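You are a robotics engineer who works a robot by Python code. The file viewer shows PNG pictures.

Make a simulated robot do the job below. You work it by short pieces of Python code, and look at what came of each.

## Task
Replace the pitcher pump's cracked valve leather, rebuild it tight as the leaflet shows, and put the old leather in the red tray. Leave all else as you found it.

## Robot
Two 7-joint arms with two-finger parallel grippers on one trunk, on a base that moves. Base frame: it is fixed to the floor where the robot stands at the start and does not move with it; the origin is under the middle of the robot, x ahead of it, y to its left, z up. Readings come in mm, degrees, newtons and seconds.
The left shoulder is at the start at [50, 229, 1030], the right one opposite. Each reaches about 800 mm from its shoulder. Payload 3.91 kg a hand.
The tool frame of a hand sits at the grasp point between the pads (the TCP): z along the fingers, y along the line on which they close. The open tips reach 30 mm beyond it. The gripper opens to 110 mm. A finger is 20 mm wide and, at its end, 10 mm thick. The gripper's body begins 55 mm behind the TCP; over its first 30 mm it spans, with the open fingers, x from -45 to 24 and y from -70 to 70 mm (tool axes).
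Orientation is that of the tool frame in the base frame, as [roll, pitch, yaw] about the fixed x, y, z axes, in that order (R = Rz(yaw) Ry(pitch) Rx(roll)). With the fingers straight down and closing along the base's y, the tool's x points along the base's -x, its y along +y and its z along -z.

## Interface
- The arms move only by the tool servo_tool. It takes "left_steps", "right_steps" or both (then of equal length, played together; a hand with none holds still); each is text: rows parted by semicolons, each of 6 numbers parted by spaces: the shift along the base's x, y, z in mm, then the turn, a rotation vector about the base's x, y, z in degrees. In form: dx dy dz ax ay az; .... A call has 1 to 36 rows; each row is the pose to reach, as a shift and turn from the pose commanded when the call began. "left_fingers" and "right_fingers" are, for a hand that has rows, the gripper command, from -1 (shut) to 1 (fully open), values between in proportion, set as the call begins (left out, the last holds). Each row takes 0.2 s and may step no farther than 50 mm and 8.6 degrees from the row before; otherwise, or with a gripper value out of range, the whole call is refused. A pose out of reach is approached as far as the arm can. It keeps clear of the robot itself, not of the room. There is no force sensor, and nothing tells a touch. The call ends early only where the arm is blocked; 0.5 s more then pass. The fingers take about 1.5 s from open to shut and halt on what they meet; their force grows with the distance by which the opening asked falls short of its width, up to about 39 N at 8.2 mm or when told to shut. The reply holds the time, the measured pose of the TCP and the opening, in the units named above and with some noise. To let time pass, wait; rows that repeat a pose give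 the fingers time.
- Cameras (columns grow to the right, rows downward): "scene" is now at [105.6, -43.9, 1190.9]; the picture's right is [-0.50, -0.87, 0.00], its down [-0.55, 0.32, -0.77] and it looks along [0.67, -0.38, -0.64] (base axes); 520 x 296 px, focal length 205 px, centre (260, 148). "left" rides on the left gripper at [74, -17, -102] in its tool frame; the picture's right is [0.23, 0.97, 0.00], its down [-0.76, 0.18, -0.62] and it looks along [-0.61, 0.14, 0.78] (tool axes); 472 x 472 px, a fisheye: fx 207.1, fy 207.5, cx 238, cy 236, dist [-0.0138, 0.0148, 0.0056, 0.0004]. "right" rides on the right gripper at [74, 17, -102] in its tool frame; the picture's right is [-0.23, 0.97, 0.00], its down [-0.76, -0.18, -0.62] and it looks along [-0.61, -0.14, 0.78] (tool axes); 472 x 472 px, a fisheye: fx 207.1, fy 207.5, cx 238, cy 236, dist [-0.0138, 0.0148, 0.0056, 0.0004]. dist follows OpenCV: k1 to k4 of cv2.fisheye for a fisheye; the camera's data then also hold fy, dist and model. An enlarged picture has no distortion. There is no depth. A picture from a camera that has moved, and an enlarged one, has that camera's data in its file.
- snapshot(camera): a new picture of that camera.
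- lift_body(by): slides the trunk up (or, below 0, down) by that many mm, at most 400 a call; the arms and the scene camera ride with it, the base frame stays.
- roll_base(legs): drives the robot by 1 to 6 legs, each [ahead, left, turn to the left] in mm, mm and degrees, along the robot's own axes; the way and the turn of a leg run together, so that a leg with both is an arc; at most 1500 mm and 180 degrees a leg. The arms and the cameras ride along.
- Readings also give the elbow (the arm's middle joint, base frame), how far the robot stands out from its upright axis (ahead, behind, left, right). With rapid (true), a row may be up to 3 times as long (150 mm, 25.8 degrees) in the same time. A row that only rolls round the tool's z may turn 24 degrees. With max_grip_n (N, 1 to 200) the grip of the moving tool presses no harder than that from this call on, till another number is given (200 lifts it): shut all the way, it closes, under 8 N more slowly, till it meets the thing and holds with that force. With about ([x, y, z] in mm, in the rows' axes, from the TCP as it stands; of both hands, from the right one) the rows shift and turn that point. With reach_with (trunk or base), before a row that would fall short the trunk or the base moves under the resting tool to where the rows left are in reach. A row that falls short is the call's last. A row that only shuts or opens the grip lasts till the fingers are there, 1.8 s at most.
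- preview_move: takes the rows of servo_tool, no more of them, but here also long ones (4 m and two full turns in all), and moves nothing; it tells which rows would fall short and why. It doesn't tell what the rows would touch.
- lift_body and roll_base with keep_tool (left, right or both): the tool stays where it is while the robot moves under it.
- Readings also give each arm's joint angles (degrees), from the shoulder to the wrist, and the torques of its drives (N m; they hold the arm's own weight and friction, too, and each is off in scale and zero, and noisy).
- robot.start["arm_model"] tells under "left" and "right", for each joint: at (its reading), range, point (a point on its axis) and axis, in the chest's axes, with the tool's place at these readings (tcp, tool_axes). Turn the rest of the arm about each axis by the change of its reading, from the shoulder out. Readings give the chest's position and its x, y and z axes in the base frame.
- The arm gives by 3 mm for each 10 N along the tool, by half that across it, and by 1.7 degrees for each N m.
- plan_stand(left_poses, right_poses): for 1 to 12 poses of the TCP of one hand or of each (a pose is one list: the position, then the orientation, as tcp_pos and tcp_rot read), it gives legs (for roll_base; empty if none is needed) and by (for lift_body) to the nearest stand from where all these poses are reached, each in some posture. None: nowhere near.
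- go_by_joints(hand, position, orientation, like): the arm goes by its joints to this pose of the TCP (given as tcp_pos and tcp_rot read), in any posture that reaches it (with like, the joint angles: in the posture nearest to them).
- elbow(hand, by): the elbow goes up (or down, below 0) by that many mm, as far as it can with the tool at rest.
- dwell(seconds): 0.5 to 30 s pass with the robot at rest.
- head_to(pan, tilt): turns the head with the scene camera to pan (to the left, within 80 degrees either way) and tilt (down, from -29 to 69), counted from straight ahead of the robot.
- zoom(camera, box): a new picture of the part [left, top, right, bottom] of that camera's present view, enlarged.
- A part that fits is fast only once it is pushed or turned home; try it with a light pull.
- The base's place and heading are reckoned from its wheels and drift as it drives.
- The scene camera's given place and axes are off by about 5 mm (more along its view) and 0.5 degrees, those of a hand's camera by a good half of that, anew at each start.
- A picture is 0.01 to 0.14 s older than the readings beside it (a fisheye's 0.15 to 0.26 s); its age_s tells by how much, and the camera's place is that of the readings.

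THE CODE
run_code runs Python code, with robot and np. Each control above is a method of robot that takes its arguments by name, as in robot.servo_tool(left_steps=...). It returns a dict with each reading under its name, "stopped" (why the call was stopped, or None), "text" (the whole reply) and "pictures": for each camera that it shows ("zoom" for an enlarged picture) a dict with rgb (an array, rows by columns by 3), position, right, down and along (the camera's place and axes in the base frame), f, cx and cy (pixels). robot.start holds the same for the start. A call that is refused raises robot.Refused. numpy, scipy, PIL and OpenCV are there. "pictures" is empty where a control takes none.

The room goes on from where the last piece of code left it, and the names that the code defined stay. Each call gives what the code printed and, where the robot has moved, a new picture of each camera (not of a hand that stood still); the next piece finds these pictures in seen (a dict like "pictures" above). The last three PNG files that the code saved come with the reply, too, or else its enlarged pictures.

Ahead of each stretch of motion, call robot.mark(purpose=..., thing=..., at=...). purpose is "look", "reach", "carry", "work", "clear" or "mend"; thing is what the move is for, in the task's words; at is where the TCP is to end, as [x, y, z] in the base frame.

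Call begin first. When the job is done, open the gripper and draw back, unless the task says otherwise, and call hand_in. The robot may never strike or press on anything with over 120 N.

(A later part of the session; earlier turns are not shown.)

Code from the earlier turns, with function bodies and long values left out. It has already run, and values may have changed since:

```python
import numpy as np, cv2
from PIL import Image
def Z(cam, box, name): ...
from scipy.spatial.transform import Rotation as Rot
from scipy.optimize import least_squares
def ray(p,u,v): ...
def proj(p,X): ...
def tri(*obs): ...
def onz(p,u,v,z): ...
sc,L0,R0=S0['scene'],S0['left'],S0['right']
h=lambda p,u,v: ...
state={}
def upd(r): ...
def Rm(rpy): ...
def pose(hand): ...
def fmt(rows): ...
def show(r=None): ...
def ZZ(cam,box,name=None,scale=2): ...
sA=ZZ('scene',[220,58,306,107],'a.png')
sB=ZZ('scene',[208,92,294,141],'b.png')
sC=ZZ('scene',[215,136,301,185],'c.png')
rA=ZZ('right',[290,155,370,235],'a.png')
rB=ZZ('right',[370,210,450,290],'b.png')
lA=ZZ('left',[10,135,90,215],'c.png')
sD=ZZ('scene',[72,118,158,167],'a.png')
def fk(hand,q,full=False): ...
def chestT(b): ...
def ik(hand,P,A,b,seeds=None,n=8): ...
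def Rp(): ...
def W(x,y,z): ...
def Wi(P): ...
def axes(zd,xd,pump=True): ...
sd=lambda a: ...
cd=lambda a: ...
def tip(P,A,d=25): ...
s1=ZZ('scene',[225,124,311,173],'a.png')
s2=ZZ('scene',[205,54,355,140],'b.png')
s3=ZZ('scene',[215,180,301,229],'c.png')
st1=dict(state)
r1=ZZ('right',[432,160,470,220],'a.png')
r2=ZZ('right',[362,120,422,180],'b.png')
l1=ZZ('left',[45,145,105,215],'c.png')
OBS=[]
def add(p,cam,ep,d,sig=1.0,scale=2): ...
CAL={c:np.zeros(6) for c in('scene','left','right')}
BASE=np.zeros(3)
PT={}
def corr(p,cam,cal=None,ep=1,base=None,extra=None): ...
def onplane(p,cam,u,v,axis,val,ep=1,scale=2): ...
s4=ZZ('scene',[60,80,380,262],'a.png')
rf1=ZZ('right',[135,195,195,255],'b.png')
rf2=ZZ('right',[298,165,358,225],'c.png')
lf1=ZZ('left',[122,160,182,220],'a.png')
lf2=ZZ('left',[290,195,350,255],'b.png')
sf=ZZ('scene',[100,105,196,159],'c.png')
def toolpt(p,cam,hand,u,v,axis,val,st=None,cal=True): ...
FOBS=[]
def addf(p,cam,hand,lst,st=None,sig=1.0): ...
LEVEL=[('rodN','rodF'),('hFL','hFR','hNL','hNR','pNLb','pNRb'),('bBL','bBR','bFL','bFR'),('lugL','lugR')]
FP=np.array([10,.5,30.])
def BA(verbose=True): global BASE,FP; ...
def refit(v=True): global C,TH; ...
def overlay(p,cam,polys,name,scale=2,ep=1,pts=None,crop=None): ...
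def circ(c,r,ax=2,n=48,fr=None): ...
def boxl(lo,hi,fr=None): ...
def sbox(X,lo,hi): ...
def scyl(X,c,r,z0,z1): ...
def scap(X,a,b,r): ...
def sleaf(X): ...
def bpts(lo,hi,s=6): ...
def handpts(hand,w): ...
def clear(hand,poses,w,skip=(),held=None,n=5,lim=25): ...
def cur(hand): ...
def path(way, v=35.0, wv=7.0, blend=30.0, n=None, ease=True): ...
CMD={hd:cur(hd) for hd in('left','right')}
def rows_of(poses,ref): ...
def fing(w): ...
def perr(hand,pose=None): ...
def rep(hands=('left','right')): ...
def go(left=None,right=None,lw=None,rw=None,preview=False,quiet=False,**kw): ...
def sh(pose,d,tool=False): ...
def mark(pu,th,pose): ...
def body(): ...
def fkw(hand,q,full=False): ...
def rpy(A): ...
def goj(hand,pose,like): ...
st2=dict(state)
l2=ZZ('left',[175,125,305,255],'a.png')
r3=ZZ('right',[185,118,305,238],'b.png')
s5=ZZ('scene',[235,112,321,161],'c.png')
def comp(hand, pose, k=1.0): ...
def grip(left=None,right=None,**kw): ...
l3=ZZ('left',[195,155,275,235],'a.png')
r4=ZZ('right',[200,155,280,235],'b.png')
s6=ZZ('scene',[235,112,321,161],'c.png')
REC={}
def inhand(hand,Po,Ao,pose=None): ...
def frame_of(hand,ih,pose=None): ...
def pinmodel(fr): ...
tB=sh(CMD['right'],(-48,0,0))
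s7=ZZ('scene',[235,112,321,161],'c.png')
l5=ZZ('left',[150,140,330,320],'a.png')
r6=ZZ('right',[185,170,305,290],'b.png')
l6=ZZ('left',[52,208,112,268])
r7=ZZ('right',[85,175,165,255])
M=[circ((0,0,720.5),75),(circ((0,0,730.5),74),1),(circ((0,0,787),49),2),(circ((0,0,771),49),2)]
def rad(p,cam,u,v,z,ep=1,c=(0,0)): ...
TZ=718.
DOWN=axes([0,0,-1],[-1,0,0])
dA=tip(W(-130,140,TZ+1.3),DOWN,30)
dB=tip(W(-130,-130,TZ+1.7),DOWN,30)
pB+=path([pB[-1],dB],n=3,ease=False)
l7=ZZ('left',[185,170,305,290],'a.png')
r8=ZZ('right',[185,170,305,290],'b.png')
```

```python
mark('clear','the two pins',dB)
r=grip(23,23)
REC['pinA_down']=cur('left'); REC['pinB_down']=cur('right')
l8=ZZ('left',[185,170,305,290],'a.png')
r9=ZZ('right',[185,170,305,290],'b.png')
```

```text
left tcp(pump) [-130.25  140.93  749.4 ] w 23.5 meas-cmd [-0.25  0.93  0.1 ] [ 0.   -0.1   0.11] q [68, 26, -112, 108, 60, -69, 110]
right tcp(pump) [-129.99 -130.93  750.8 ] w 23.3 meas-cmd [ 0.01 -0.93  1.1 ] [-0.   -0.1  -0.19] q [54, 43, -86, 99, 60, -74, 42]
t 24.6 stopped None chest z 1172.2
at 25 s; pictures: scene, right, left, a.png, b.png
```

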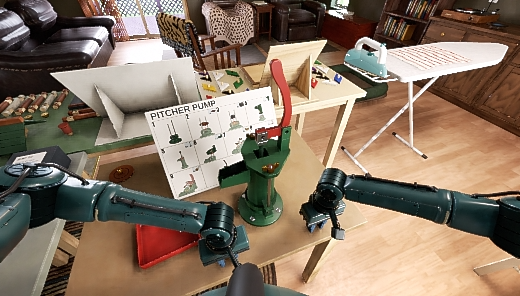

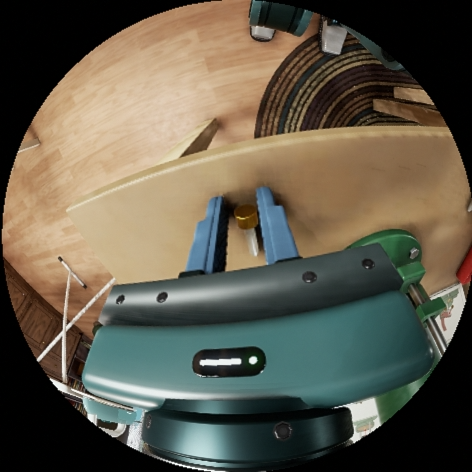

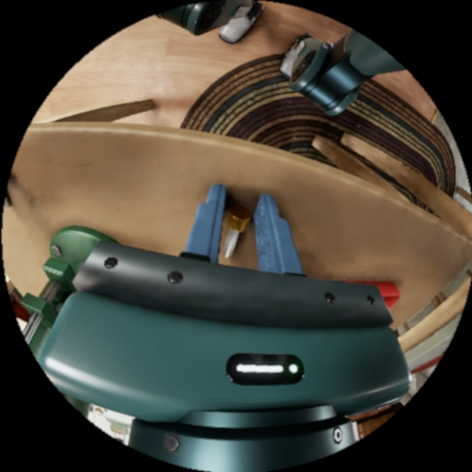

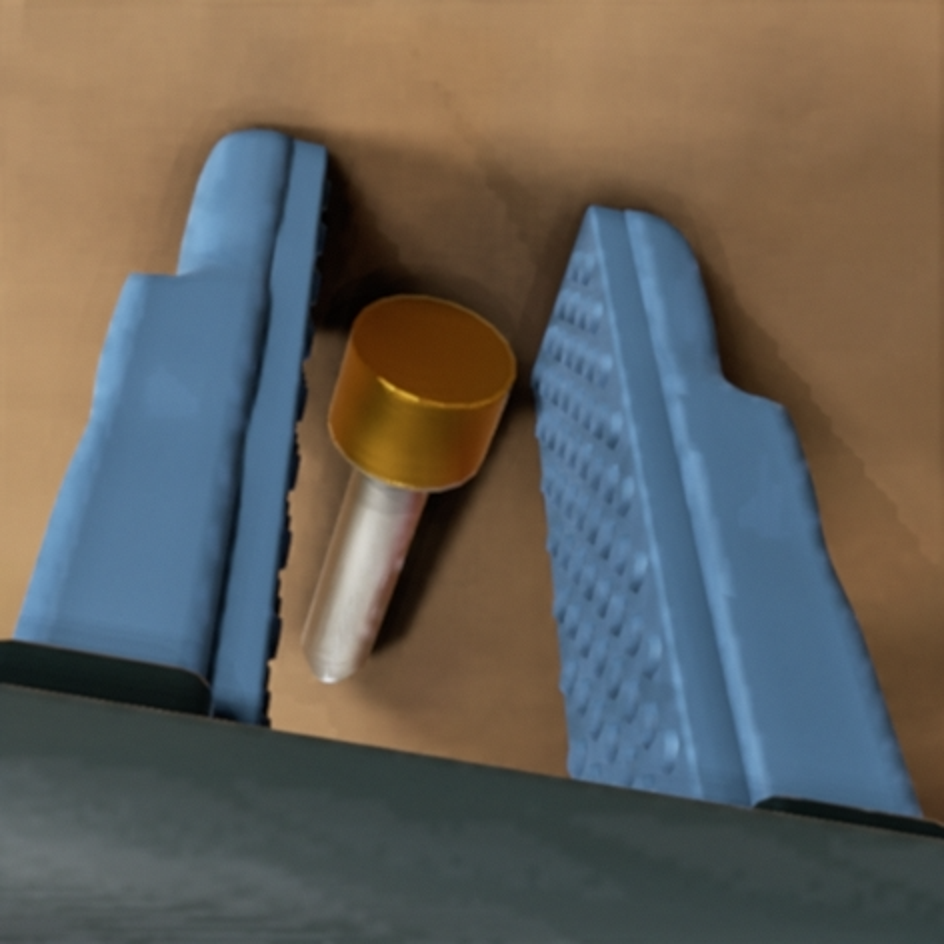

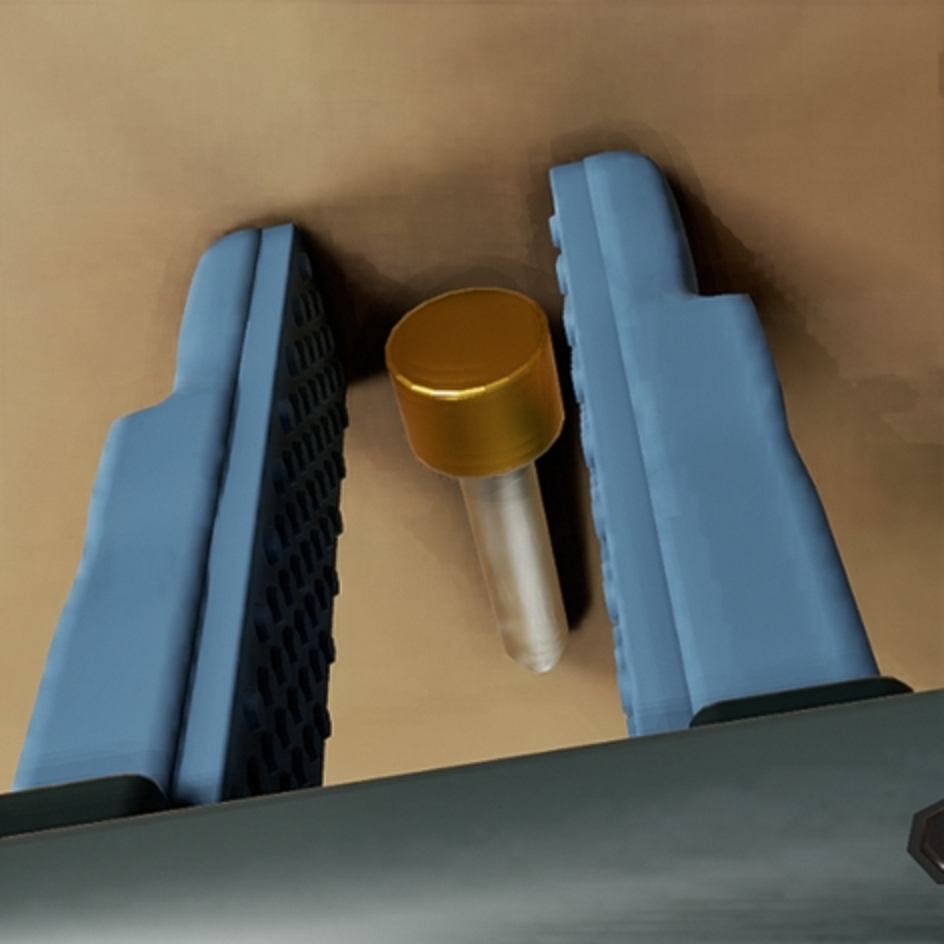

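```python
for i in range(4):
    r=robot.snapshot(camera='left'); p=r['pictures']['left']
    with np.printoptions(precision=4): print(p['position'],p['along'],[k for k in r if k not in('pictures',)])
print(l7['position'],l8['position'])
# shift of the table texture between the two zooms
a=cv2.cvtColor(l7['rgb'],cv2.COLOR_RGB2GRAY).astype(np.float32)[0:60,150:470]; b=cv2.cvtColor(l8['rgb'],cv2.COLOR_RGB2GRAY).astype(np.float32)[0:60,150:470]
hp=lambda x:cv2.GaussianBlur(x,(0,0),1.5)-cv2.GaussianBlur(x,(0,0),8)
print(cv2.phaseCorrelate(hp(a),hp(b)))
X=onplane(l7,'left',470,60,2,TZ); print((proj(corr(l8,'left'),W(*X))-proj(corr(l7,'left'),W(*X))))
s8=ZZ('scene',[255,85,315,135],'a.png')
print('left edge',[onplane(s2,'scene',u,v,0,-5)[1:] for u,v in [(527,497),(545,450),(553,420),(555,395),(553,370),(548,330),(541,290),(520,225)]])
print('right edge',[onplane(s2,'scene',u,v,0,-5)[1:] for u,v in [(585,490),(595,450),(600,420),(603,395),(603,370),(599,330),(594,290),(575,220)]])
```

```text
[ 344.5 -130.2  853. ] [ 0.6198  0.0644 -0.7821] ['stopped', 'text', 'taken']
[ 344.5 -130.2  853. ] [ 0.6198  0.0644 -0.7821] ['stopped', 'text', 'taken']
[ 344.5 -130.2  853. ] [ 0.6198  0.0644 -0.7821] ['stopped', 'text', 'taken']
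[ 344.5 -130.2  853. ] [ 0.6198  0.0644 -0.7821] ['stopped', 'text', 'taken']
[ 345.8 -129.3  855.3] [ 344.5 -130.2  853. ]
((3.939589453113797, 0.18849703199565582), 0.047274534106254575)
[ 3.7 14.2]
left edge [array([ -46.9, 1040.1]), array([ -51.9, 1058.1]), array([ -53.7, 1069.4]), array([ -53.5, 1079. ]), array([ -51.9, 1088.6]), array([ -48.8, 1103.4]), array([ -45.1, 1117.7]), array([ -36.6, 1140. ])]
right edge [array([ -68.8, 1037.4]), array([ -70.7, 1053.6]), array([ -71.1, 1065.4]), array([ -71. , 1075.1]), array([ -69.8, 1084.8]), array([ -66.6, 1099.9]), array([ -63.1, 1114.3]), array([ -54.1, 1138.5])]
at 25 s; pictures: a.png
```

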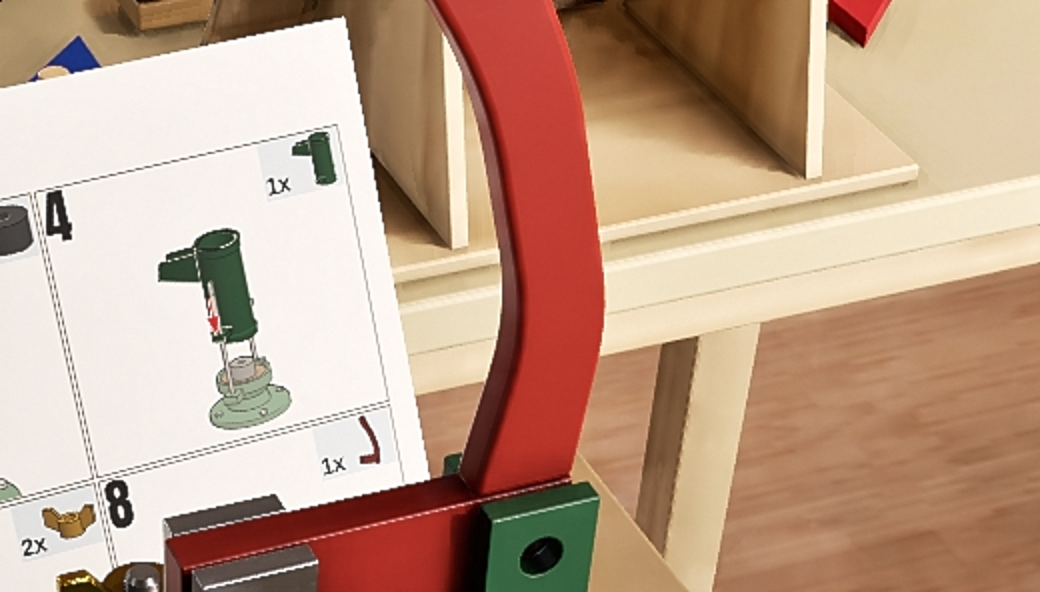

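```python
def camtool(p,pose):
    P,A=pose; B=np.stack([p['right'],p['down'],p['along']],1)
    return A.T@(p['position']-P), A.T@B[:,2]*1000
def stpose(st,hd): return np.array(st[hd+'_tcp_pos']),Rm(st[hd+'_tcp_rot']).as_matrix()
with np.printoptions(precision=2):
    for n,p,po in [('L0',L0,stpose(robot.start,'left')),('l1',l1,stpose(st1,'left')),('l2',l2,stpose(st2,'left')),('l3',l3,REC['pinA_in']),('l8',l8,REC['pinA_down']),('R0',R0,stpose(robot.start,'right')),('r1',r1,stpose(st1,'right')),('r3',r3,stpose(st2,'right')),('r4',r4,REC['pinB_in']),('r9',r9,REC['pinB_down'])]:
        print(n,*camtool(p,po),p['age_s'])
    print(Wi(l7['position']),Wi(l8['position']),Wi(r8['position']),Wi(r9['position']))
    print([Wi(p['position']) for p in (s1,s5,s6,s7,s8)])
def enh(p):
    g=cv2.cvtColor(p['rgb'],cv2.COLOR_RGB2GRAY).astype(np.float32); x=cv2.GaussianBlur(g,(0,0),1)-cv2.GaussianBlur(g,(0,0),6)
    return np.clip(128+x*25,0,255).astype(np.uint8)
Image.fromarray(np.vstack([np.hstack([enh(l7),enh(l8)]),np.hstack([enh(r8),enh(r9)])])).save('a.png')
```

```text
L0 [  71.3  -18.1 -104. ] [-607.5  143.2  781.3] 0.159
l1 [  72.31  -17.15 -102.9 ] [-607.17  142.44  781.7 ] 0.171
l2 [  73.    -18.09 -102.7 ] [-606.6   140.88  782.38] 0.188
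l3 [  72.2   -18.08 -103.77] [-607.46  143.42  781.34] 0.167
l8 [  73.4   -17.8  -103.73] [-605.97  139.45  783.16] 0.177
R0 [  73.05   17.87 -101.63] [-605.28 -139.64  783.66] 0.171
r1 [  71.7    17.32 -100.6 ] [-608.1  -141.22  781.2 ] 0.183
r3 [  73.62   16.06 -103.43] [-608.99 -139.63  780.82] 0.166
r4 [  74.3    16.78 -103.08] [-608.23 -141.07  781.05] 0.178
r9 [  72.82   18.17 -101.33] [-605.3  -140.45  783.46] 0.154
[-202.62  124.04  855.3 ] [-203.8   122.99  853.  ] [-204.26 -112.38  853.9 ] [-202.93 -112.52  852.  ]
[array([-349.49,  132.42, 1327.1 ]), array([-349.5 ,  132.52, 1329.5 ]), array([-349.49,  132.42, 1327.1 ]), array([-349.49,  132.42, 1325.  ]), array([-349.71,  132.6 , 1328.  ])]
at 25 s; pictures: a.png
```

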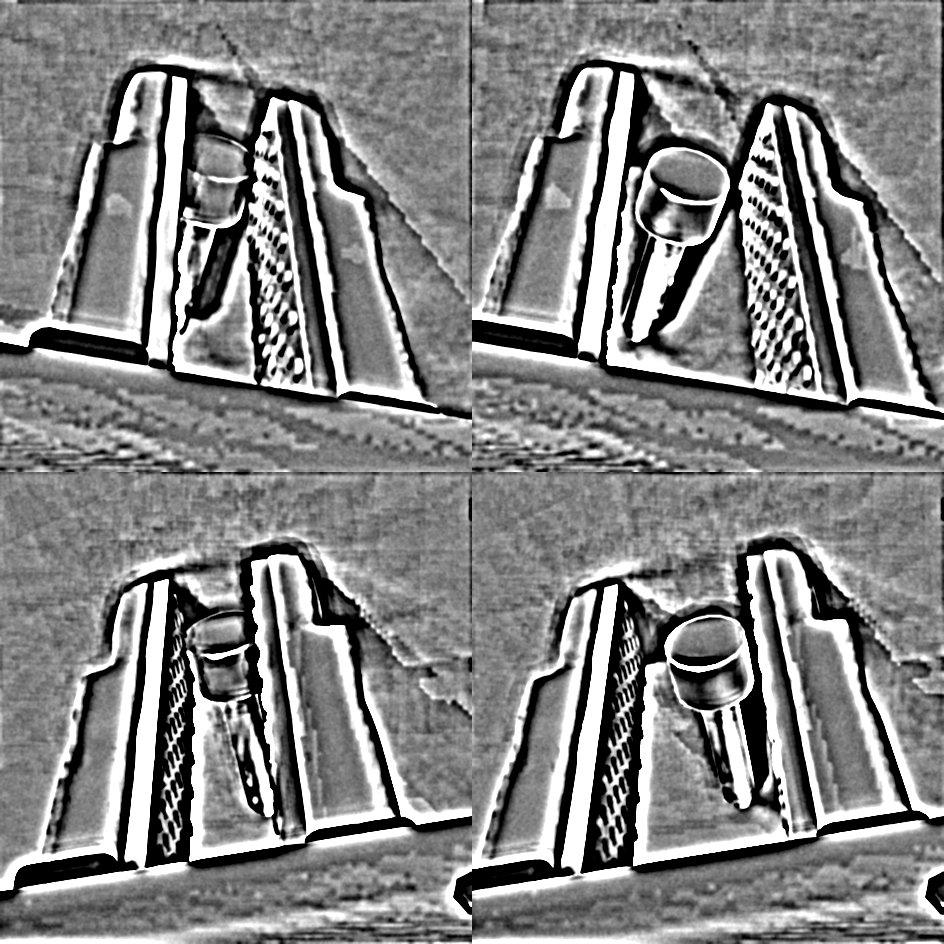

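```python
def orth(B): U,_,Vt=np.linalg.svd(B); return U@Vt
def camB(p): return orth(np.stack([p['right'],p['down'],p['along']],1).astype(float))
NOM={}
for hd,lst,cy in (('left',[(L0,stpose(robot.start,'left')),(l1,stpose(st1,'left')),(l2,stpose(st2,'left')),(l3,REC['pinA_in']),(l8,REC['pinA_down'])],-17),('right',[(R0,stpose(robot.start,'right')),(r1,stpose(st1,'right')),(r3,stpose(st2,'right')),(r4,REC['pinB_in']),(r9,REC['pinB_down'])],17)):
    NOM[hd]=(np.array([74.,cy,-102]),orth(np.mean([po[1].T@camB(p) for p,po in lst],0)))
def from_cam(p,hd):
    A=camB(p)@NOM[hd][1].T; return np.array(p['position'])-A@NOM[hd][0],A
def avg(*ps): return np.mean([p[0] for p in ps],0),orth(np.mean([p[1] for p in ps],0))
HP=[]   # hand poses: dict(hand,P,A,sig,ep,w,d)
def newhp(hd,pose,sig,ep=1,w=None): HP.append(dict(hand=hd,P=pose[0],A=pose[1],sig=sig,ep=ep,w=w,d=np.zeros(6))); return len(HP)-1
def oldW(x,y,z,c,th): return np.array([c[0],c[1],0])+Rot.from_euler('z',th,degrees=True).as_matrix()@np.array([x,y,z])
def tag(ps,cam,hl=None,hr=None,ep=1):
    for p in ps: p['cam']=cam;p['hp']={'left':hl,'right':hr};p['ep']=ep;p['dz']=0.
iR0=newhp('right',avg(stpose(robot.start,'right'),from_cam(R0,'right'),from_cam(rA,'right')),.7,0,110)
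iL0=newhp('left',avg(from_cam(lA,'left'),(np.array([409.5,177.5,975.5]),Rm([180,0,180]).as_matrix())),.7,0,110)
tag([rA,rB],'right',iL0,iR0,0);tag([lA],'left',iL0,iR0,0);tag([sA,sB,sC,sD],'scene',iL0,iR0,0)
iL1=newhp('left',avg(stpose(st1,'left'),from_cam(l1,'left')),.7,1,110);iR1=newhp('right',avg(stpose(st1,'right'),from_cam(r1,'right')),.7,1,110)
tag([l1,lf1,lf2],'left',iL1,iR1);tag([r1,r2,rf1,rf2],'right',iL1,iR1);tag([s1,s2,s3,s4,sf],'scene',iL1,iR1)
Ro=Rot.from_euler('z',-7.3412,degrees=True).as_matrix()
oA=axes([0,-sd(45),-cd(45)],[-1,0,0],False); oB=axes([0,sd(65),-cd(65)],[-1,0,0],False)
iL2=newhp('left',(oldW(-23.2,.6,1024.9,(530.9,-277.7),-7.3412)-Ro@oA[:,2]*54,Ro@oA),.4,1,33.8)
iR2=newhp('right',(oldW(-23.2,-59.4,1024.8,(530.9,-277.7),-7.3412)-Ro@oB[:,2]*54,Ro@oB),.4,1,34)
tag([l2],'left',iL2,iR2);tag([r3],'right',iL2,iR2);tag([s5],'scene',iL2,iR2)
iL3=newhp('left',(oldW(-130,140,764.1,(531.6,-277.4),-7.119),DOWN),.4,1,14.2);iR3=newhp('right',tB,.4,1,14.4)
tag([l5,l6],'left',iL3,iR3);tag([r6,r7],'right',iL3,iR3);tag([s7],'scene',iL3,iR3)
iL4=newhp('left',CMD['left'],.4,1,23.3);iR4=newhp('right',CMD['right'],.4,1,23.3)
tag([l7,l8],'left',iL4,iR4);tag([r8,r9],'right',iL4,iR4);tag([s8],'scene',iL4,iR4)
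MT={'left':np.zeros(6),'right':np.zeros(6)}; SC=CAL['scene'].copy()
FO=[]
for o in FOBS:
    p=o[0]; hd=min(('left','right'),key=lambda hd:np.linalg.norm(HP[p['hp'][hd]]['P']-o[2])); FO.append((p,hd,o[5],o[6],o[7],o[8],o[9]))
def addf(p,hd,lst,sig=1.5):
    for sx,sy,u,v in lst: FO.append((p,hd,sx,sy,(u+.5)/2-.5,(v+.5)/2-.5,sig))
addf(l8,'left',[(1,-1,328,145),(1,1,591,205)]); addf(r9,'right',[(1,-1,293,223),(1,1,550,167)])
def rv(d): return Rot.from_rotvec(np.radians(d)).as_matrix()
def hpose(i,d=None,base=None):
    H=HP[i]; d=H['d'] if d is None else d; P=H['P']+d[:3]; A=rv(d[3:])@H['A']
    if H['ep']==0:
        b=BASE if base is None else base; Rz=rv([0,0,b[2]]); P=Rz@P+[b[0],b[1],0]; A=Rz@A
    return P,A
def campose(p,mt=None,sc=None,hp=None,dz=None,base=None):
    cam=p['cam']
    if cam=='scene':
        c=SC if sc is None else sc; B=camB(p); pos=np.array(p['position'])+B@c[:3]+[0,0,p['dz'] if dz is None else dz]; B=B@rv(c[3:])
        if p['ep']==0:
            b=BASE if base is None else base; Rz=rv([0,0,b[2]]); pos=Rz@pos+[b[0],b[1],0]; B=Rz@B
    else:
        m=MT[cam] if mt is None else mt; P,A=hp or hpose(p['hp'][cam])
        pos=P+A@(NOM[cam][0]+m[:3]); B=A@NOM[cam][1]@rv(m[3:])
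    q={k:p[k] for k in('f','cx','cy','fy','dist') if k in p}; q.update(position=pos,right=B[:,0],down=B[:,1],along=B[:,2]); return q
def corr(p,cam=None,**k): return campose(p)
def add(p,d,sig=1.0,scale=2):
    for k,(u,v) in d.items(): OBS.append((p,p['cam'],p['ep'],k,(u+.5)/scale-.5,(v+.5)/scale-.5,sig))
def BA(verbose=1):
    global BASE,FP,SC
    names=sorted({o[3] for o in OBS}); names=[n for n in names if len({tuple(np.round(o[0]['position']/10)) for o in OBS if o[3]==n})>1]
    obs=[o for o in OBS if o[3] in names]; pics=[]
    for o in obs+FO:
        if not any(o[0] is p for p in pics): pics.append(o[0])
    hps=sorted({p['hp'][p['cam']] for p in pics if p['cam']!='scene'}|{o[0]['hp'][o[1]] for o in FO})
    zs=sorted({(p['hp']['left'],p['hp']['right']) for p in pics if p['cam']=='scene'})
    X0=[PT[n] if n in PT else tri(*[(campose(o[0]),o[4],o[5]) for o in obs if o[3]==n])[0] for n in names]
    K1=24+6*len(hps); K=K1+len(zs)
    x0=np.r_[SC,MT['left'],MT['right'],BASE,FP-[10,.5,30],np.concatenate([HP[i]['d'] for i in hps]),np.zeros(len(zs)),np.ravel(X0)]
    pri=np.r_[[4,4,6,.6,.6,.6],[2.5,2.5,3,.35,.35,.35]*2,[4,4,.6],[.3,.5,.3],np.concatenate([[HP[i]['sig']]*3+[HP[i]['sig']*.25]*3 for i in hps]),[.6]*len(zs)]
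    grp=[np.array([(names.index(o[3]),o[4],o[5],o[6]) for o in obs if o[0] is p]).reshape(-1,4) for p in pics]
    fg=[[o for o in FO if o[0] is p] for p in pics]; lv=[[names.index(n) for n in L if n in names] for L in LEVEL]
    def f(x):
        X=x[K:].reshape(-1,3); out=[]; fp=x[21:24]+[10,.5,30]; b=x[18:21]
        H={i:hpose(i,x[24+6*j:30+6*j],b) for j,i in enumerate(hps)}
        for j,p in enumerate(pics):
            cam=p['cam']
            q=campose(p,sc=x[:6],dz=x[K1+zs.index((p['hp']['left'],p['hp']['right']))],base=b) if cam=='scene' else campose(p,mt=x[6:12] if cam=='left' else x[12:18],hp=H[p['hp'][cam]])
            g=grp[j]
            if len(g): out.append(((proj(q,X[g[:,0].astype(int)])-g[:,1:3])/g[:,3:4]).ravel())
            for o in fg[j]:
                i=p['hp'][o[1]]; P,A=H[i]; out.append((proj(q,P+A@[o[2]*fp[0],o[3]*(HP[i]['w']/2+fp[1]),fp[2]])-o[4:6])/o[6])
        for L in lv: out.append((X[L,2]-X[L,2].mean())/.3)
        return np.r_[np.concatenate(out),x[:K]/pri]
    r=least_squares(f,x0,loss='soft_l1',f_scale=2,max_nfev=10); x=r.x
    SC=x[:6];MT['left']=x[6:12];MT['right']=x[12:18];BASE=x[18:21];FP=x[21:24]+[10,.5,30]
    for j,i in enumerate(hps): HP[i]['d']=x[24+6*j:30+6*j]
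    for p in pics:
        if p['cam']=='scene': p['dz']=x[K1+zs.index((p['hp']['left'],p['hp']['right']))]
    for n,X in zip(names,x[K:].reshape(-1,3)): PT[n]=X
    sg=np.sqrt(np.diag(np.linalg.inv(r.jac.T@r.jac)))
    if verbose:
        with np.printoptions(precision=2):
            for i,c in enumerate(['scene','left','right']): print(c,x[6*i:6*i+6],'+-',sg[6*i:6*i+6])
            print('base',BASE,'finger',FP,'dz',x[K1:K])
            for i in hps: print('hp',i,HP[i]['hand'],HP[i]['d'])
        k=0
        for j,g in enumerate(grp):
            nn=[names[int(a[0])] for a in g]+['f']*len(fg[j]); e=r.fun[k:k+2*len(nn)].reshape(-1,2); k+=2*len(nn)
            bad=[(a,ee.round(1).tolist()) for a,ee in zip(nn,e) if np.hypot(*ee)>2.2]
            if bad: print(j,pics[j]['cam'],'rms %.2f'%np.sqrt((e**2).mean()),bad)
    return dict(zip(names,sg[K:].reshape(-1,3)))
_last={}
def stand():
    for hd in('left','right'):
        key=(CMD[hd][0].tobytes(),CMD[hd][1].tobytes(),round(state[hd+'_width']/1.5))
        if _last.get(hd,(None,))[0]!=key: _last[hd]=(key,newhp(hd,CMD[hd],.4,1,state[hd+'_width']))
    return _last['left'][1],_last['right'][1]
def ZZ(cam,box,name=None,scale=2):
    p=robot.zoom(camera=cam,box=[int(round(b)) for b in box])['pictures']['zoom']; tag([p],cam,*stand())
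    if name:
        im=Image.fromarray(p['rgb']); im=im.resize((im.width*scale,im.height*scale),Image.BICUBIC); im.save(name)
    return p
def ZA(cam,X,half,name=None):
    # zoom about a point in the pump frame; half: half width of the box in pixels of the plain view
    p=robot.snapshot(camera=cam)['pictures'][cam]; tag([p],cam,*stand()); u,v=proj(campose(p),W(*X))
    H,Wd=p['rgb'].shape[:2]; hv=half*H/Wd
    u=np.clip(u,half,Wd-half); v=np.clip(v,hv,H-hv)
    return ZZ(cam,[u-half,v-hv,u+half,v+hv],name)
def onplane(p,u,v,axis,val,scale=2):
    o,d=ray(campose(p),(u+.5)/scale-.5,(v+.5)/scale-.5); o=Wi(o); d=Rp().T@d
    return o+d*(val-o[axis])/d[axis]
def TRI(*obs):
    X,e=tri(*[(campose(p),(u+.5)/2-.5,(v+.5)/2-.5) for p,u,v in obs]); return Wi(X),e
_ov=overlay
def OV(p,polys,name,**k): _ov(p,None,polys,name,**k)
sg=refit(1)
for n in PT: print(n,Wi(PT[n]),sg[n])
```

```text
scene [-0.61 -4.51  2.31 -0.3  -0.5  -0.79] +- [1.45 1.2  0.87 0.14 0.17 0.11]
left [-0.5  -0.3   0.05 -0.57 -0.48 -0.22] +- [0.53 0.5  0.53 0.18 0.16 0.1 ]
right [ 0.25 -0.54 -0.27 -0.16 -0.55 -0.21] +- [0.48 0.47 0.53 0.15 0.15 0.09]
base [ 1.77  0.35 -0.3 ] finger [ 9.93  1.09 30.39] dz [-0.11  0.03  0.07]
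hp 0 right [-0.06  0.12  0.07  0.57 -0.15  0.4 ]
hp 1 left [-0.01  0.   -0.01  0.06  0.05 -0.03]
hp 2 left [ 0.04  0.11 -0.15  0.43  0.07  0.26]
hp 3 right [-0.01  0.05  0.08  0.34 -0.38  0.37]
hp 4 left [-0.02 -0.11  0.02 -0.04  0.06 -0.04]
hp 5 right [-0.02 -0.14 -0.15 -0.11  0.04  0.01]
hp 6 left [ 0.03  0.02 -0.    0.02 -0.01  0.09]
hp 7 right [-0.06 -0.03 -0.04 -0.09  0.19  0.05]
hp 8 left [ 0.  0.  0. -0.  0. -0.]
hp 9 right [-0.  0.  0. -0. -0. -0.]
0 scene rms 0.78 [('nNLt', [-0.5, 3.0])]
1 scene rms 1.08 [('pNLt', [2.9, 1.3]), ('cNLt', [-0.6, 2.5])]
2 left rms 1.25 [('hFR', [-0.7, -3.4]), ('pNLb', [-1.2, -2.2]), ('cFLt', [1.3, -2.3])]
3 right rms 1.28 [('rodN', [2.9, 0.1]), ('cNRt', [3.1, -2.2]), ('cNLt', [2.4, -0.9])]
7 right rms 1.44 [('lugR', [1.3, -2.0]), ('bFL', [-0.5, 2.4])]
8 right rms 1.43 [('rodN', [2.5, -0.4])]
9 left rms 1.37 [('bBL', [2.6, -0.8])]
11 left rms 1.49 [('rodF', [0.2, -2.8]), ('pinB', [2.8, 0.4]), ('pNRb', [2.2, -1.4]), ('pNLt', [3.1, -0.2]), ('pNRt', [3.6, -0.2]), ('cNRt', [-2.2, -0.5]), ('f', [-2.1, 1.3]), ('f', [-2.3, 0.8]), ('f', [-2.4, -1.0])]
12 right rms 1.55 [('pNRb', [-3.8, 0.8]), ('pNRt', [-2.1, 1.5]), ('cNLt', [2.5, -0.3]), ('nNLt', [2.3, -0.6]), ('f', [-3.6, -0.8]), ('f', [2.7, 0.3]), ('f', [2.9, 2.3])]
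13 scene rms 0.88 [('f', [-1.1, -2.3])]
14 left rms 3.02 [('bFR', [3.9, 1.7])]
15 right rms 1.07 [('lugR', [-2.2, 0.1])]
16 right rms 4.69 [('f', [-7.1, -0.9]), ('f', [-5.9, 0.8])]
18 left rms 2.18 [('f', [0.6, 3.5]), ('f', [0.4, 2.4])]
19 left rms 6.54 [('f', [-10.0, 0.9]), ('f', [-8.3, -1.1])]
20 scene rms 1.91 [('f', [0.3, -3.5]), ('f', [2.4, -0.1])]
21 left rms 2.33 [('f', [-2.5, 2.1]), ('f', [-3.2, 1.0])]
22 right rms 1.71 [('f', [-2.9, -0.2])]
[ 531.5 -277.5    0. ] -7.114032393204101
bBL [ 44.   44.1 735.1] [1.1 0.9 1. ]
bBR [ 44.1 -44.6 735. ] [1.1 0.8 1. ]
bFL [-45.2  44.1 735.1] [0.9 0.7 1. ]
bFR [-44.3 -44.7 734.8] [0.8 0.7 0.9]
cFLt [  11.5   11.4 1036.9] [0.6 0.6 0.7]
cFRt [  11.3  -11.9 1037. ] [0.6 0.7 0.7]
cNLb [ -10.8   11.3 1001.6] [0.4 0.4 0.5]
cNLt [ -11.4   11.8 1037.6] [0.4 0.4 0.4]
cNRb [ -11.7  -11.4 1002.2] [0.4 0.4 0.5]
cNRt [ -11.3  -11.5 1037.3] [0.3 0.4 0.4]
hFL [ 16.3  15.8 964.6] [0.5 0.4 0.5]
hFR [ 16.2 -16.2 964.6] [0.6 0.5 0.6]
hNL [-15.6  15.9 964.7] [0.4 0.4 0.5]
hNR [-16.  -16.1 965. ] [0.4 0.4 0.5]
lugL [-73.6  11.3 812.4] [0.6 0.6 0.7]
lugR [-73.5 -12.3 812.4] [0.6 0.6 0.7]
nNLt [  -4.9   13.9 1038.2] [0.4 0.4 0.5]
pNLb [-11.2 -49.1 965.5] [0.4 0.4 0.5]
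pNLt [ -11.3  -48.  1037.4] [0.4 0.4 0.4]
pNRb [-11.3 -72.1 965.5] [0.4 0.4 0.5]
pNRt [ -11.3  -71.4 1037.4] [0.4 0.4 0.4]
pinA [ -22.6    0.8 1025.1] [0.3 0.4 0.4]
pinB [ -22.5  -59.2 1025. ] [0.4 0.4 0.4]
rodF [ 62.1   0.  981.4] [0.8 0.6 0.6]
rodN [-62.1  -0.  981.5] [0.4 0.4 0.4]
stud [303.6 445.4 744.5] [4.1 2.9 2.8]
at 25 s; pictures: none, as the robot has not moved
```

```python
import types,time
_ls=least_squares
def gn(f,x0,loss=None,f_scale=2,max_nfev=None,iters=5):
    x=np.array(x0,float)
    for it in range(iters):
        r=f(x); J=np.stack([(f(x+1e-4*e)-r)/1e-4 for e in np.eye(len(x))],1)
        w=(1+(r/f_scale)**2)**-.25 if it else np.ones(len(r))
        dx=np.linalg.lstsq(J*w[:,None],-r*w,rcond=None)[0]; x=x+dx
        if np.abs(dx).max()<.02: break
    return types.SimpleNamespace(x=x,fun=f(x),jac=J*w[:,None])
_BA=BA
def BA(verbose=1):
    global least_squares
    least_squares=gn
    try: return _BA(verbose)
    finally: least_squares=_ls
t0=time.time(); sg=refit(1); print(time.time()-t0)
for n in PT: print(n,Wi(PT[n]),sg[n])
```

```text
scene [-0.03 -5.11  2.02 -0.3  -0.55 -0.72] +- [1.22 1.09 0.79 0.12 0.14 0.09]
left [-3.44 -1.2   0.68  0.01 -0.19 -0.22] +- [0.38 0.4  0.4  0.15 0.13 0.07]
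right [ 1.65 -2.17 -2.1  -0.24 -0.15  0.  ] +- [0.36 0.35 0.4  0.13 0.11 0.07]
base [ 0.34  0.43 -0.22] finger [ 9.87  1.1  29.96] dz [ 0.15 -0.13  0.05]
hp 0 right [-0.12  0.67 -0.3   0.08 -0.09 -0.03]
hp 1 left [ 0.08 -0.03  0.11 -0.05 -0.01  0.07]
hp 2 left [ 0.09  0.48 -0.15 -0.09  0.08 -0.  ]
hp 3 right [-0.4   0.15  0.48 -0.06 -0.08  0.19]
hp 4 left [-0.19 -0.25 -0.21  0.05  0.01 -0.03]
hp 5 right [ 0.16 -0.11  0.13  0.01  0.01 -0.02]
hp 6 left [ 0.35  0.07  0.25 -0.05 -0.03  0.08]
hp 7 right [-0.21 -0.08 -0.25 -0.01  0.07  0.03]
hp 8 left [ 0.  0. -0. -0. -0. -0.]
hp 9 right [ 0. -0. -0. -0. -0. -0.]
0 scene rms 0.78 [('nNLt', [-0.1, 3.3])]
1 scene rms 1.13 [('hNR', [2.1, -0.7]), ('pNLt', [2.8, 1.4]), ('cNLt', [-0.4, 2.9])]
3 right rms 0.92 [('cNRt', [1.3, -2.3])]
5 scene rms 0.89 [('bFL', [-0.2, 2.3])]
7 right rms 1.13 [('bFL', [-0.6, 2.5])]
11 left rms 0.80 [('cNRt', [-3.1, -0.4])]
[ 531.7 -277.7    0. ] -7.204471703339476
1.9296293258666992
bBL [ 44.8  44.9 734.7] [0.9 0.7 0.8]
bBR [ 44.5 -44.1 734.7] [0.9 0.6 0.8]
bFL [-44.8  44.8 734.8] [0.7 0.6 0.8]
bFR [-44.  -44.1 734.5] [0.6 0.6 0.7]
cFLt [  11.5   11.2 1037.2] [0.5 0.6 0.6]
cFRt [  11.3  -12.  1037.4] [0.5 0.6 0.6]
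cNLb [ -10.9   11.2 1002. ] [0.4 0.4 0.5]
cNLt [ -11.3   11.6 1037.9] [0.3 0.3 0.4]
cNRb [ -11.7  -11.5 1002.6] [0.4 0.4 0.4]
cNRt [ -11.2  -11.7 1037.7] [0.3 0.3 0.4]
hFL [ 16.2  15.8 965. ] [0.5 0.4 0.4]
hFR [ 16.2 -16.2 965.1] [0.5 0.5 0.5]
hNL [-15.6  15.8 965.1] [0.4 0.3 0.4]
hNR [-16.  -16.2 965.5] [0.4 0.4 0.4]
lugL [-73.4  11.9 812.5] [0.5 0.5 0.6]
lugR [-73.3 -11.8 812.5] [0.5 0.5 0.6]
nNLt [  -4.8   13.7 1038.4] [0.3 0.4 0.4]
pNLb [-11.2 -49.2 966. ] [0.4 0.4 0.4]
pNLt [ -11.3  -48.2 1037.8] [0.3 0.4 0.3]
pNRb [-11.3 -72.  966.1] [0.4 0.4 0.4]
pNRt [ -11.3  -71.6 1037.8] [0.3 0.4 0.3]
pinA [ -22.6    0.7 1025.5] [0.3 0.3 0.4]
pinB [ -22.5  -59.4 1025.4] [0.3 0.3 0.3]
rodF [ 62.1  -0.  981.9] [0.7 0.5 0.5]
rodN [-62.1  -0.  982.1] [0.3 0.3 0.4]
stud [308.9 450.3 741.3] [3.4 2.4 2.3]
at 25 s; pictures: none, as the robot has not moved
```

```python
DOWN=axes([0,0,-1],[-1,0,0])
def yawed(a,A=None): return rv([0,0,a])@(DOWN if A is None else A)
def pitchA(a): return axes([sd(a),0,-cd(a)],[-cd(a),0,-sd(a)])
gH=tip(W(4,-61.8,1072),pitchA(90),30)
pR=path([CMD['right'],sh(CMD['right'],(0,0,60)),(W(-120,-150,950),pitchA(35)),(W(-75,-100,1060),pitchA(80)),sh(gH,(-32,0,0))],blend=35)
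print(len(pR),clear('right',pR+[gH],40))
wait=W(-70,190,1060)
pL=path([CMD['left'],sh(CMD['left'],(0,0,60)),(W(-130,190,930),yawed(-45)),(wait,yawed(-120))],blend=35,wv=8)
print(len(pL),clear('left',pL,36))
go(pL,pR+[gH],preview=True)
o=ik('left',W(-62.1,0,998),yawed(-245),body(),seeds=[np.array([90,20,-90,90,90,-90,-150.])])[0]; print(o)
o=ik('left',W(62.1,0,998),yawed(-245),body(),seeds=[np.array([90,20,-90,90,90,-90,-150.])])[0]; print(o)
```

```text
17 [('finger/handle', 5.9, 17), ('finger/table', 13.6, 0), ('wrist/cap', 14.5, 0), ('body/cap', 18.8, 2), ('finger/cap', 24.1, 10)]
19 [('finger/table', 13.4, 0)]
19 rows: every row is in reach
(np.False_, np.float64(-24.909077721004337), np.float64(0.003806247309964422), array([  98.4,    7.6,  -97.2,   88.4,   98.6,  -84.3, -147.1]))
(np.False_, np.float64(-0.33751153019323965), np.float64(0.011422043558307638), array([  94.1,    4.5,  -94.3,   59.9,   95.6,  -88.6, -171.7]))
at 25 s; pictures: scene
```

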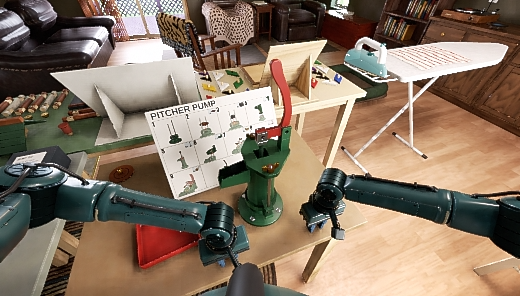

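```python
mark('reach','handle',pR[-1])
r=go(pL,pR,lw=36,rw=40)
r10=ZA('right',(0,-50,1050),75,'a.png')
s9=ZZ('scene',[235,92,345,155],'b.png')
s10=ZZ('scene',[190,215,340,296],'c.png')
```

```text
left tcp(pump) [ -69.81  189.61 1060.5 ] w 36.3 meas-cmd [ 0.19 -0.39  0.5 ] [0.15 0.26 0.2 ] q [105, 43, -91, 120, 104, -93, -24]
right tcp(pump) [ -57.81  -62.37 1071.  ] w 40.7 meas-cmd [ 0.19 -0.57 -1.  ] [-0.2  -0.04  0.  ] q [49, 49, -72, 139, -24, -65, 79]
t 28.8 stopped None chest z 1168.8
at 29 s; pictures: scene, right, left, a.png, b.png, c.png
```

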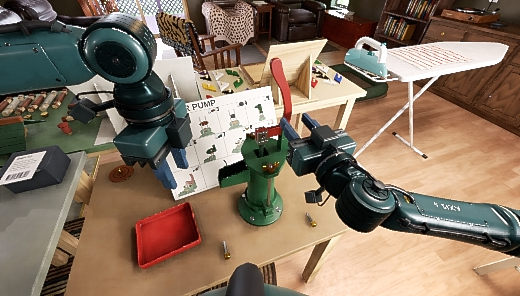

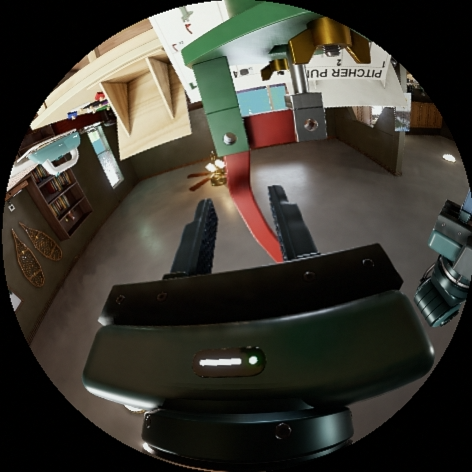

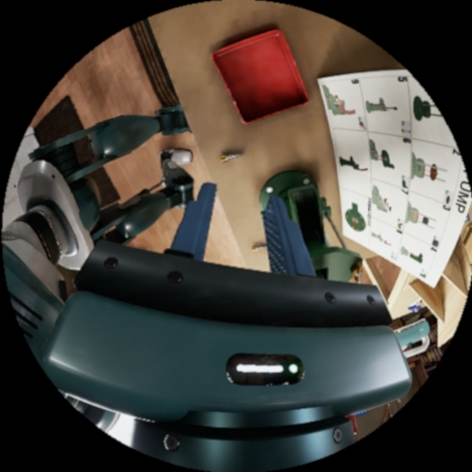

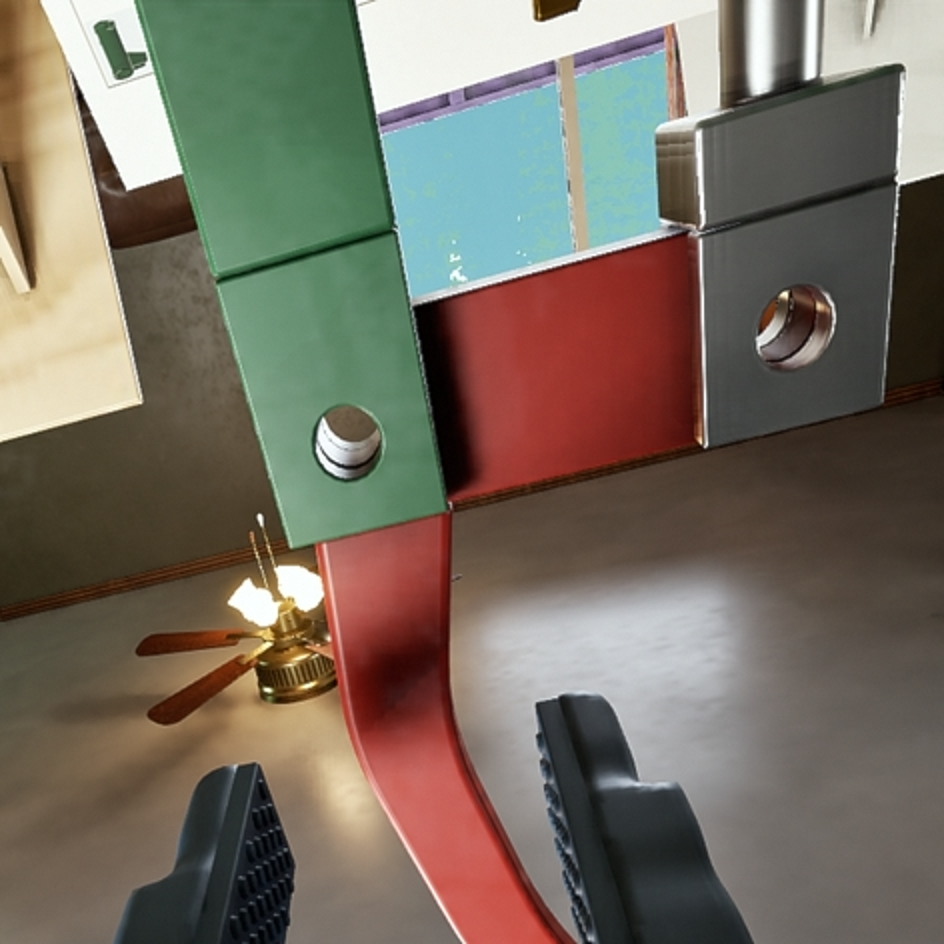

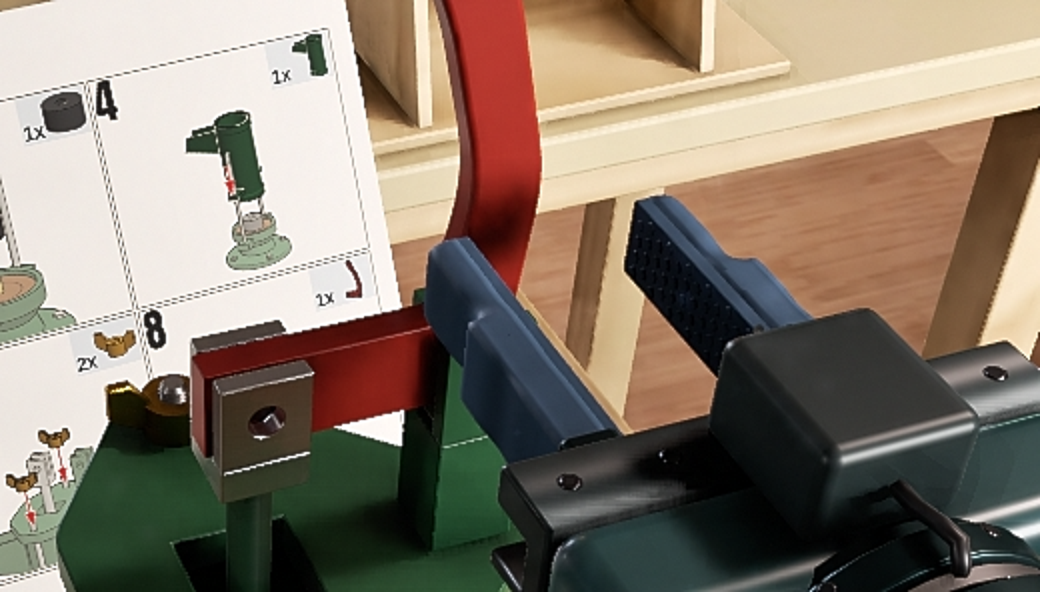

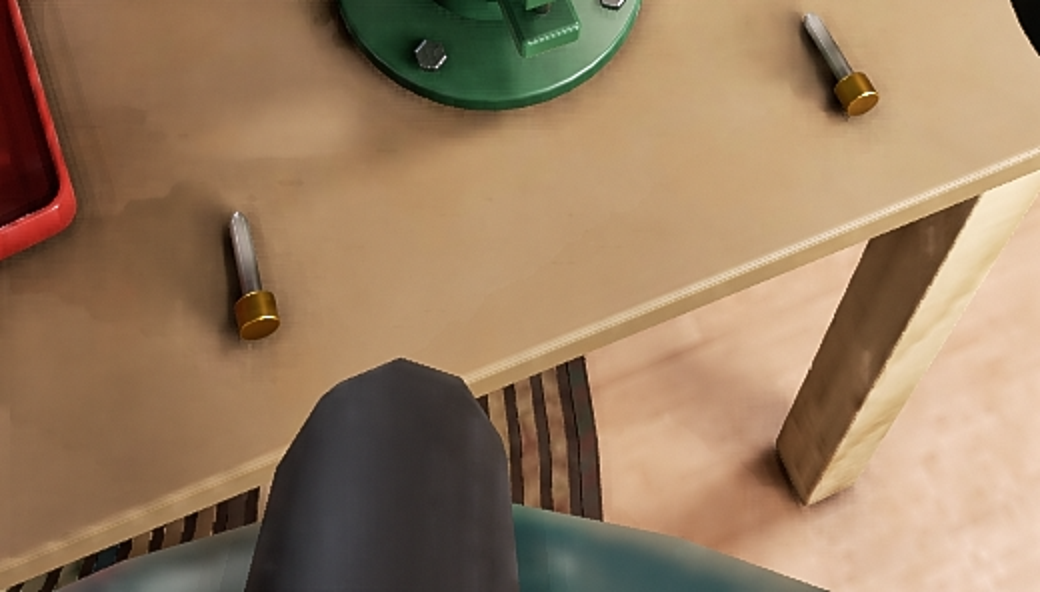

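```python
print([onplane(r10,u,v,0,-5)[1:] for u,v in [(317,545),(330,620),(345,715),(365,770),(420,868)]])
print([onplane(r10,u,v,0,-4)[1:] for u,v in [(451,512),(451,620),(453,705),(475,770),(530,880)]])
print('holes',onplane(r10,349,442,0,-11.3),onplane(r10,796,327,0,-11.3),'dia',onplane(r10,315,448,0,-11.3),onplane(r10,383,436,0,-11.3))
print('post',[onplane(r10,u,v,0,-11.3)[1:] for u,v in [(289,548),(448,511),(217,280),(395,230)]])
print('clevis',[onplane(r10,u,v,0,-11.3)[1:] for u,v in [(705,448),(884,402),(696,126),(904,65),(700,236)]])
print('nose bottom',[onplane(r10,u,v,0,-5)[1:] for u,v in [(416,307),(688,235)]])
l9=ZZ('left',[335,130,465,285],'a.png')
l10=ZZ('left',[335,190,395,250],'b.png')
```

```text
[array([ -68.8, 1039.8]), array([ -70. , 1051.6]), array([ -71.8, 1068.2]), array([ -71.1, 1079.3]), array([ -65.9, 1102.3])]
[array([ -47.8, 1040. ]), array([ -50.9, 1056.4]), array([ -53.4, 1071.1]), array([ -51.9, 1084.4]), array([ -45.7, 1110.6])]
holes [ -11.3  -59.8 1025.7] [ -11.3    0.5 1025.8] dia [ -11.3  -64.6 1025.4] [ -11.3  -55.  1026. ]
post [array([ -72.1, 1037.5]), array([ -48.1, 1037.8]), array([ -71.4, 1003.7]), array([ -48.2, 1003.8])]
clevis [array([ -11.6, 1037.8]), array([  12.3, 1037.5]), array([ -11.5, 1002.2]), array([  11.9, 1002.2]), array([ -11.4, 1013.1])]
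nose bottom [array([ -47.4, 1013. ]), array([ -11.4, 1013.3])]
at 29 s; pictures: a.png, b.png
```

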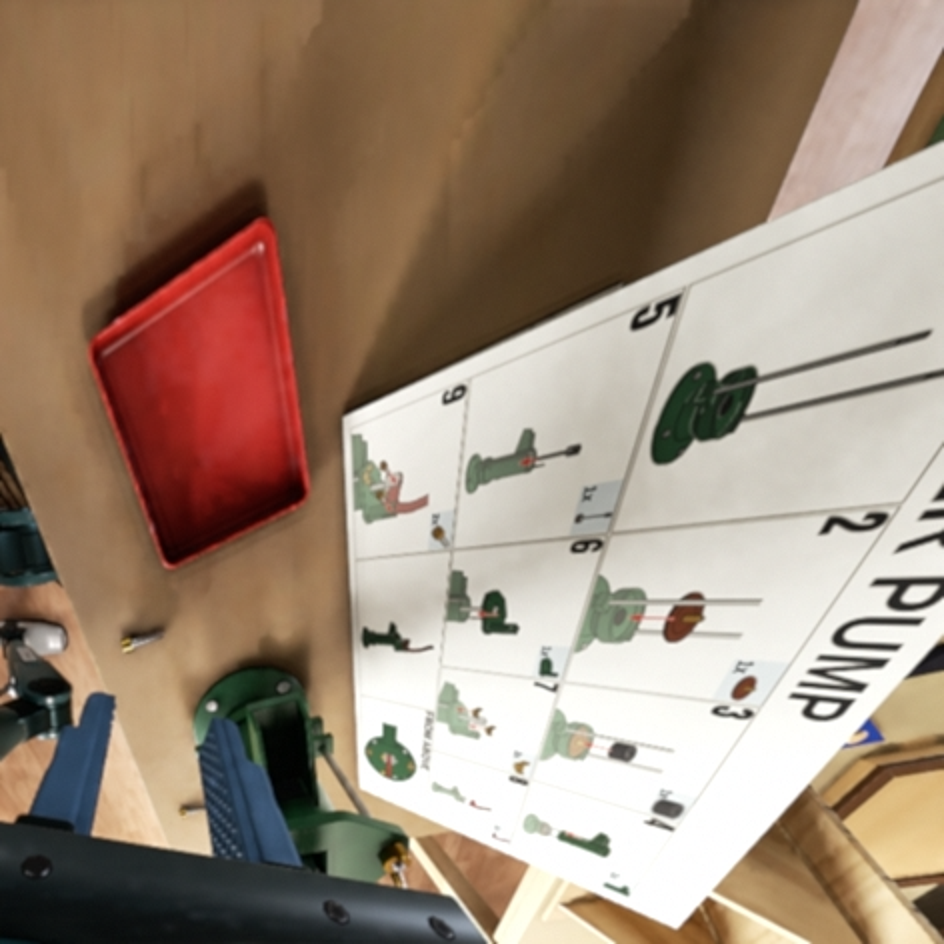

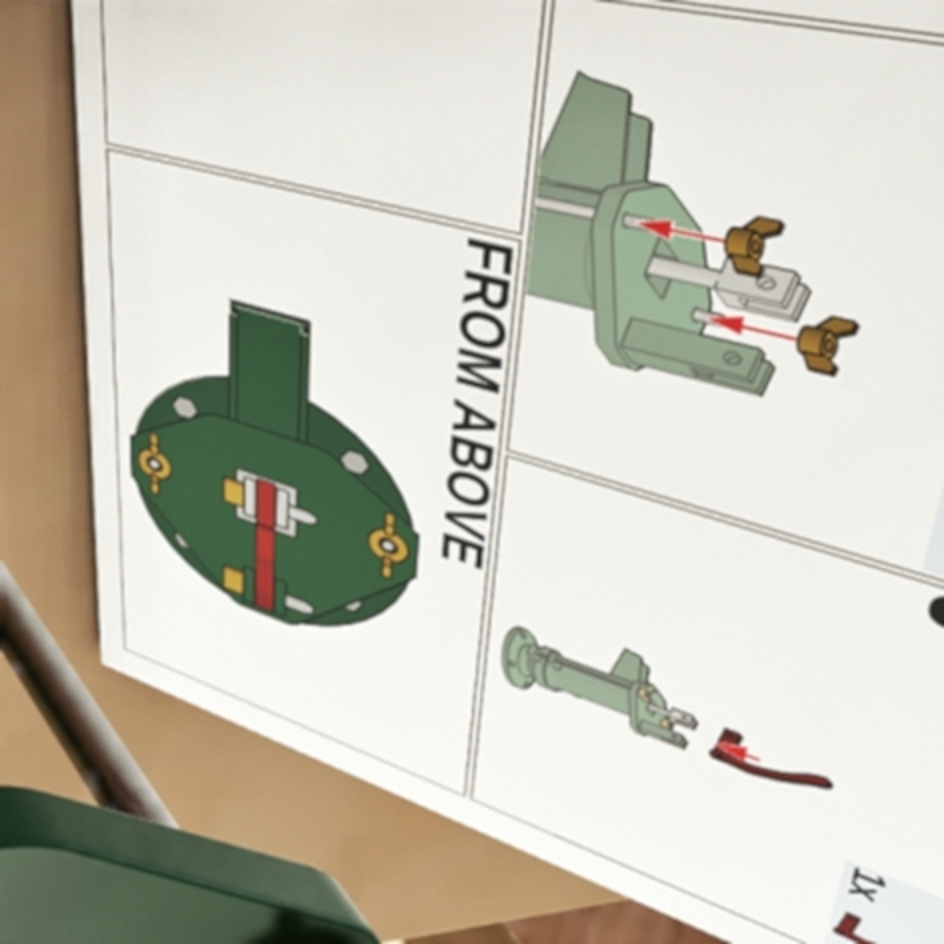

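```python
DOWN=axes([0,0,-1],[-1,0,0])
gH=tip(W(3.8,-61.9,1072),pitchA(90),30)
mark('reach','handle',gH)
go(None,path([CMD['right'],gH],n=4),rw=32)
r=grip(None,0)
REC['handle_in']=CMD['right']
r11=ZA('right',(0,-40,1045),75,'a.png')
s11=ZZ('scene',[235,92,345,155],'b.png')
```

```text
right tcp(pump) [ -24.58  -62.1  1071.4 ] w 32.6 meas-cmd [ 1.62 -0.2  -0.6 ] [-0.18 -0.08 -0.1 ] q [50, 46, -71, 132, -22, -62, 79]
t 30.0 stopped None chest z 1168.8
right tcp(pump) [ -25.62  -62.64 1072.6 ] w 20.1 meas-cmd [ 0.58 -0.74  0.6 ] [ 0.3  -0.27 -0.1 ] q [50, 46, -70, 132, -22, -62, 79]
t 30.6 stopped None chest z 1168.9
at 31 s; pictures: scene, right, a.png, b.png
```

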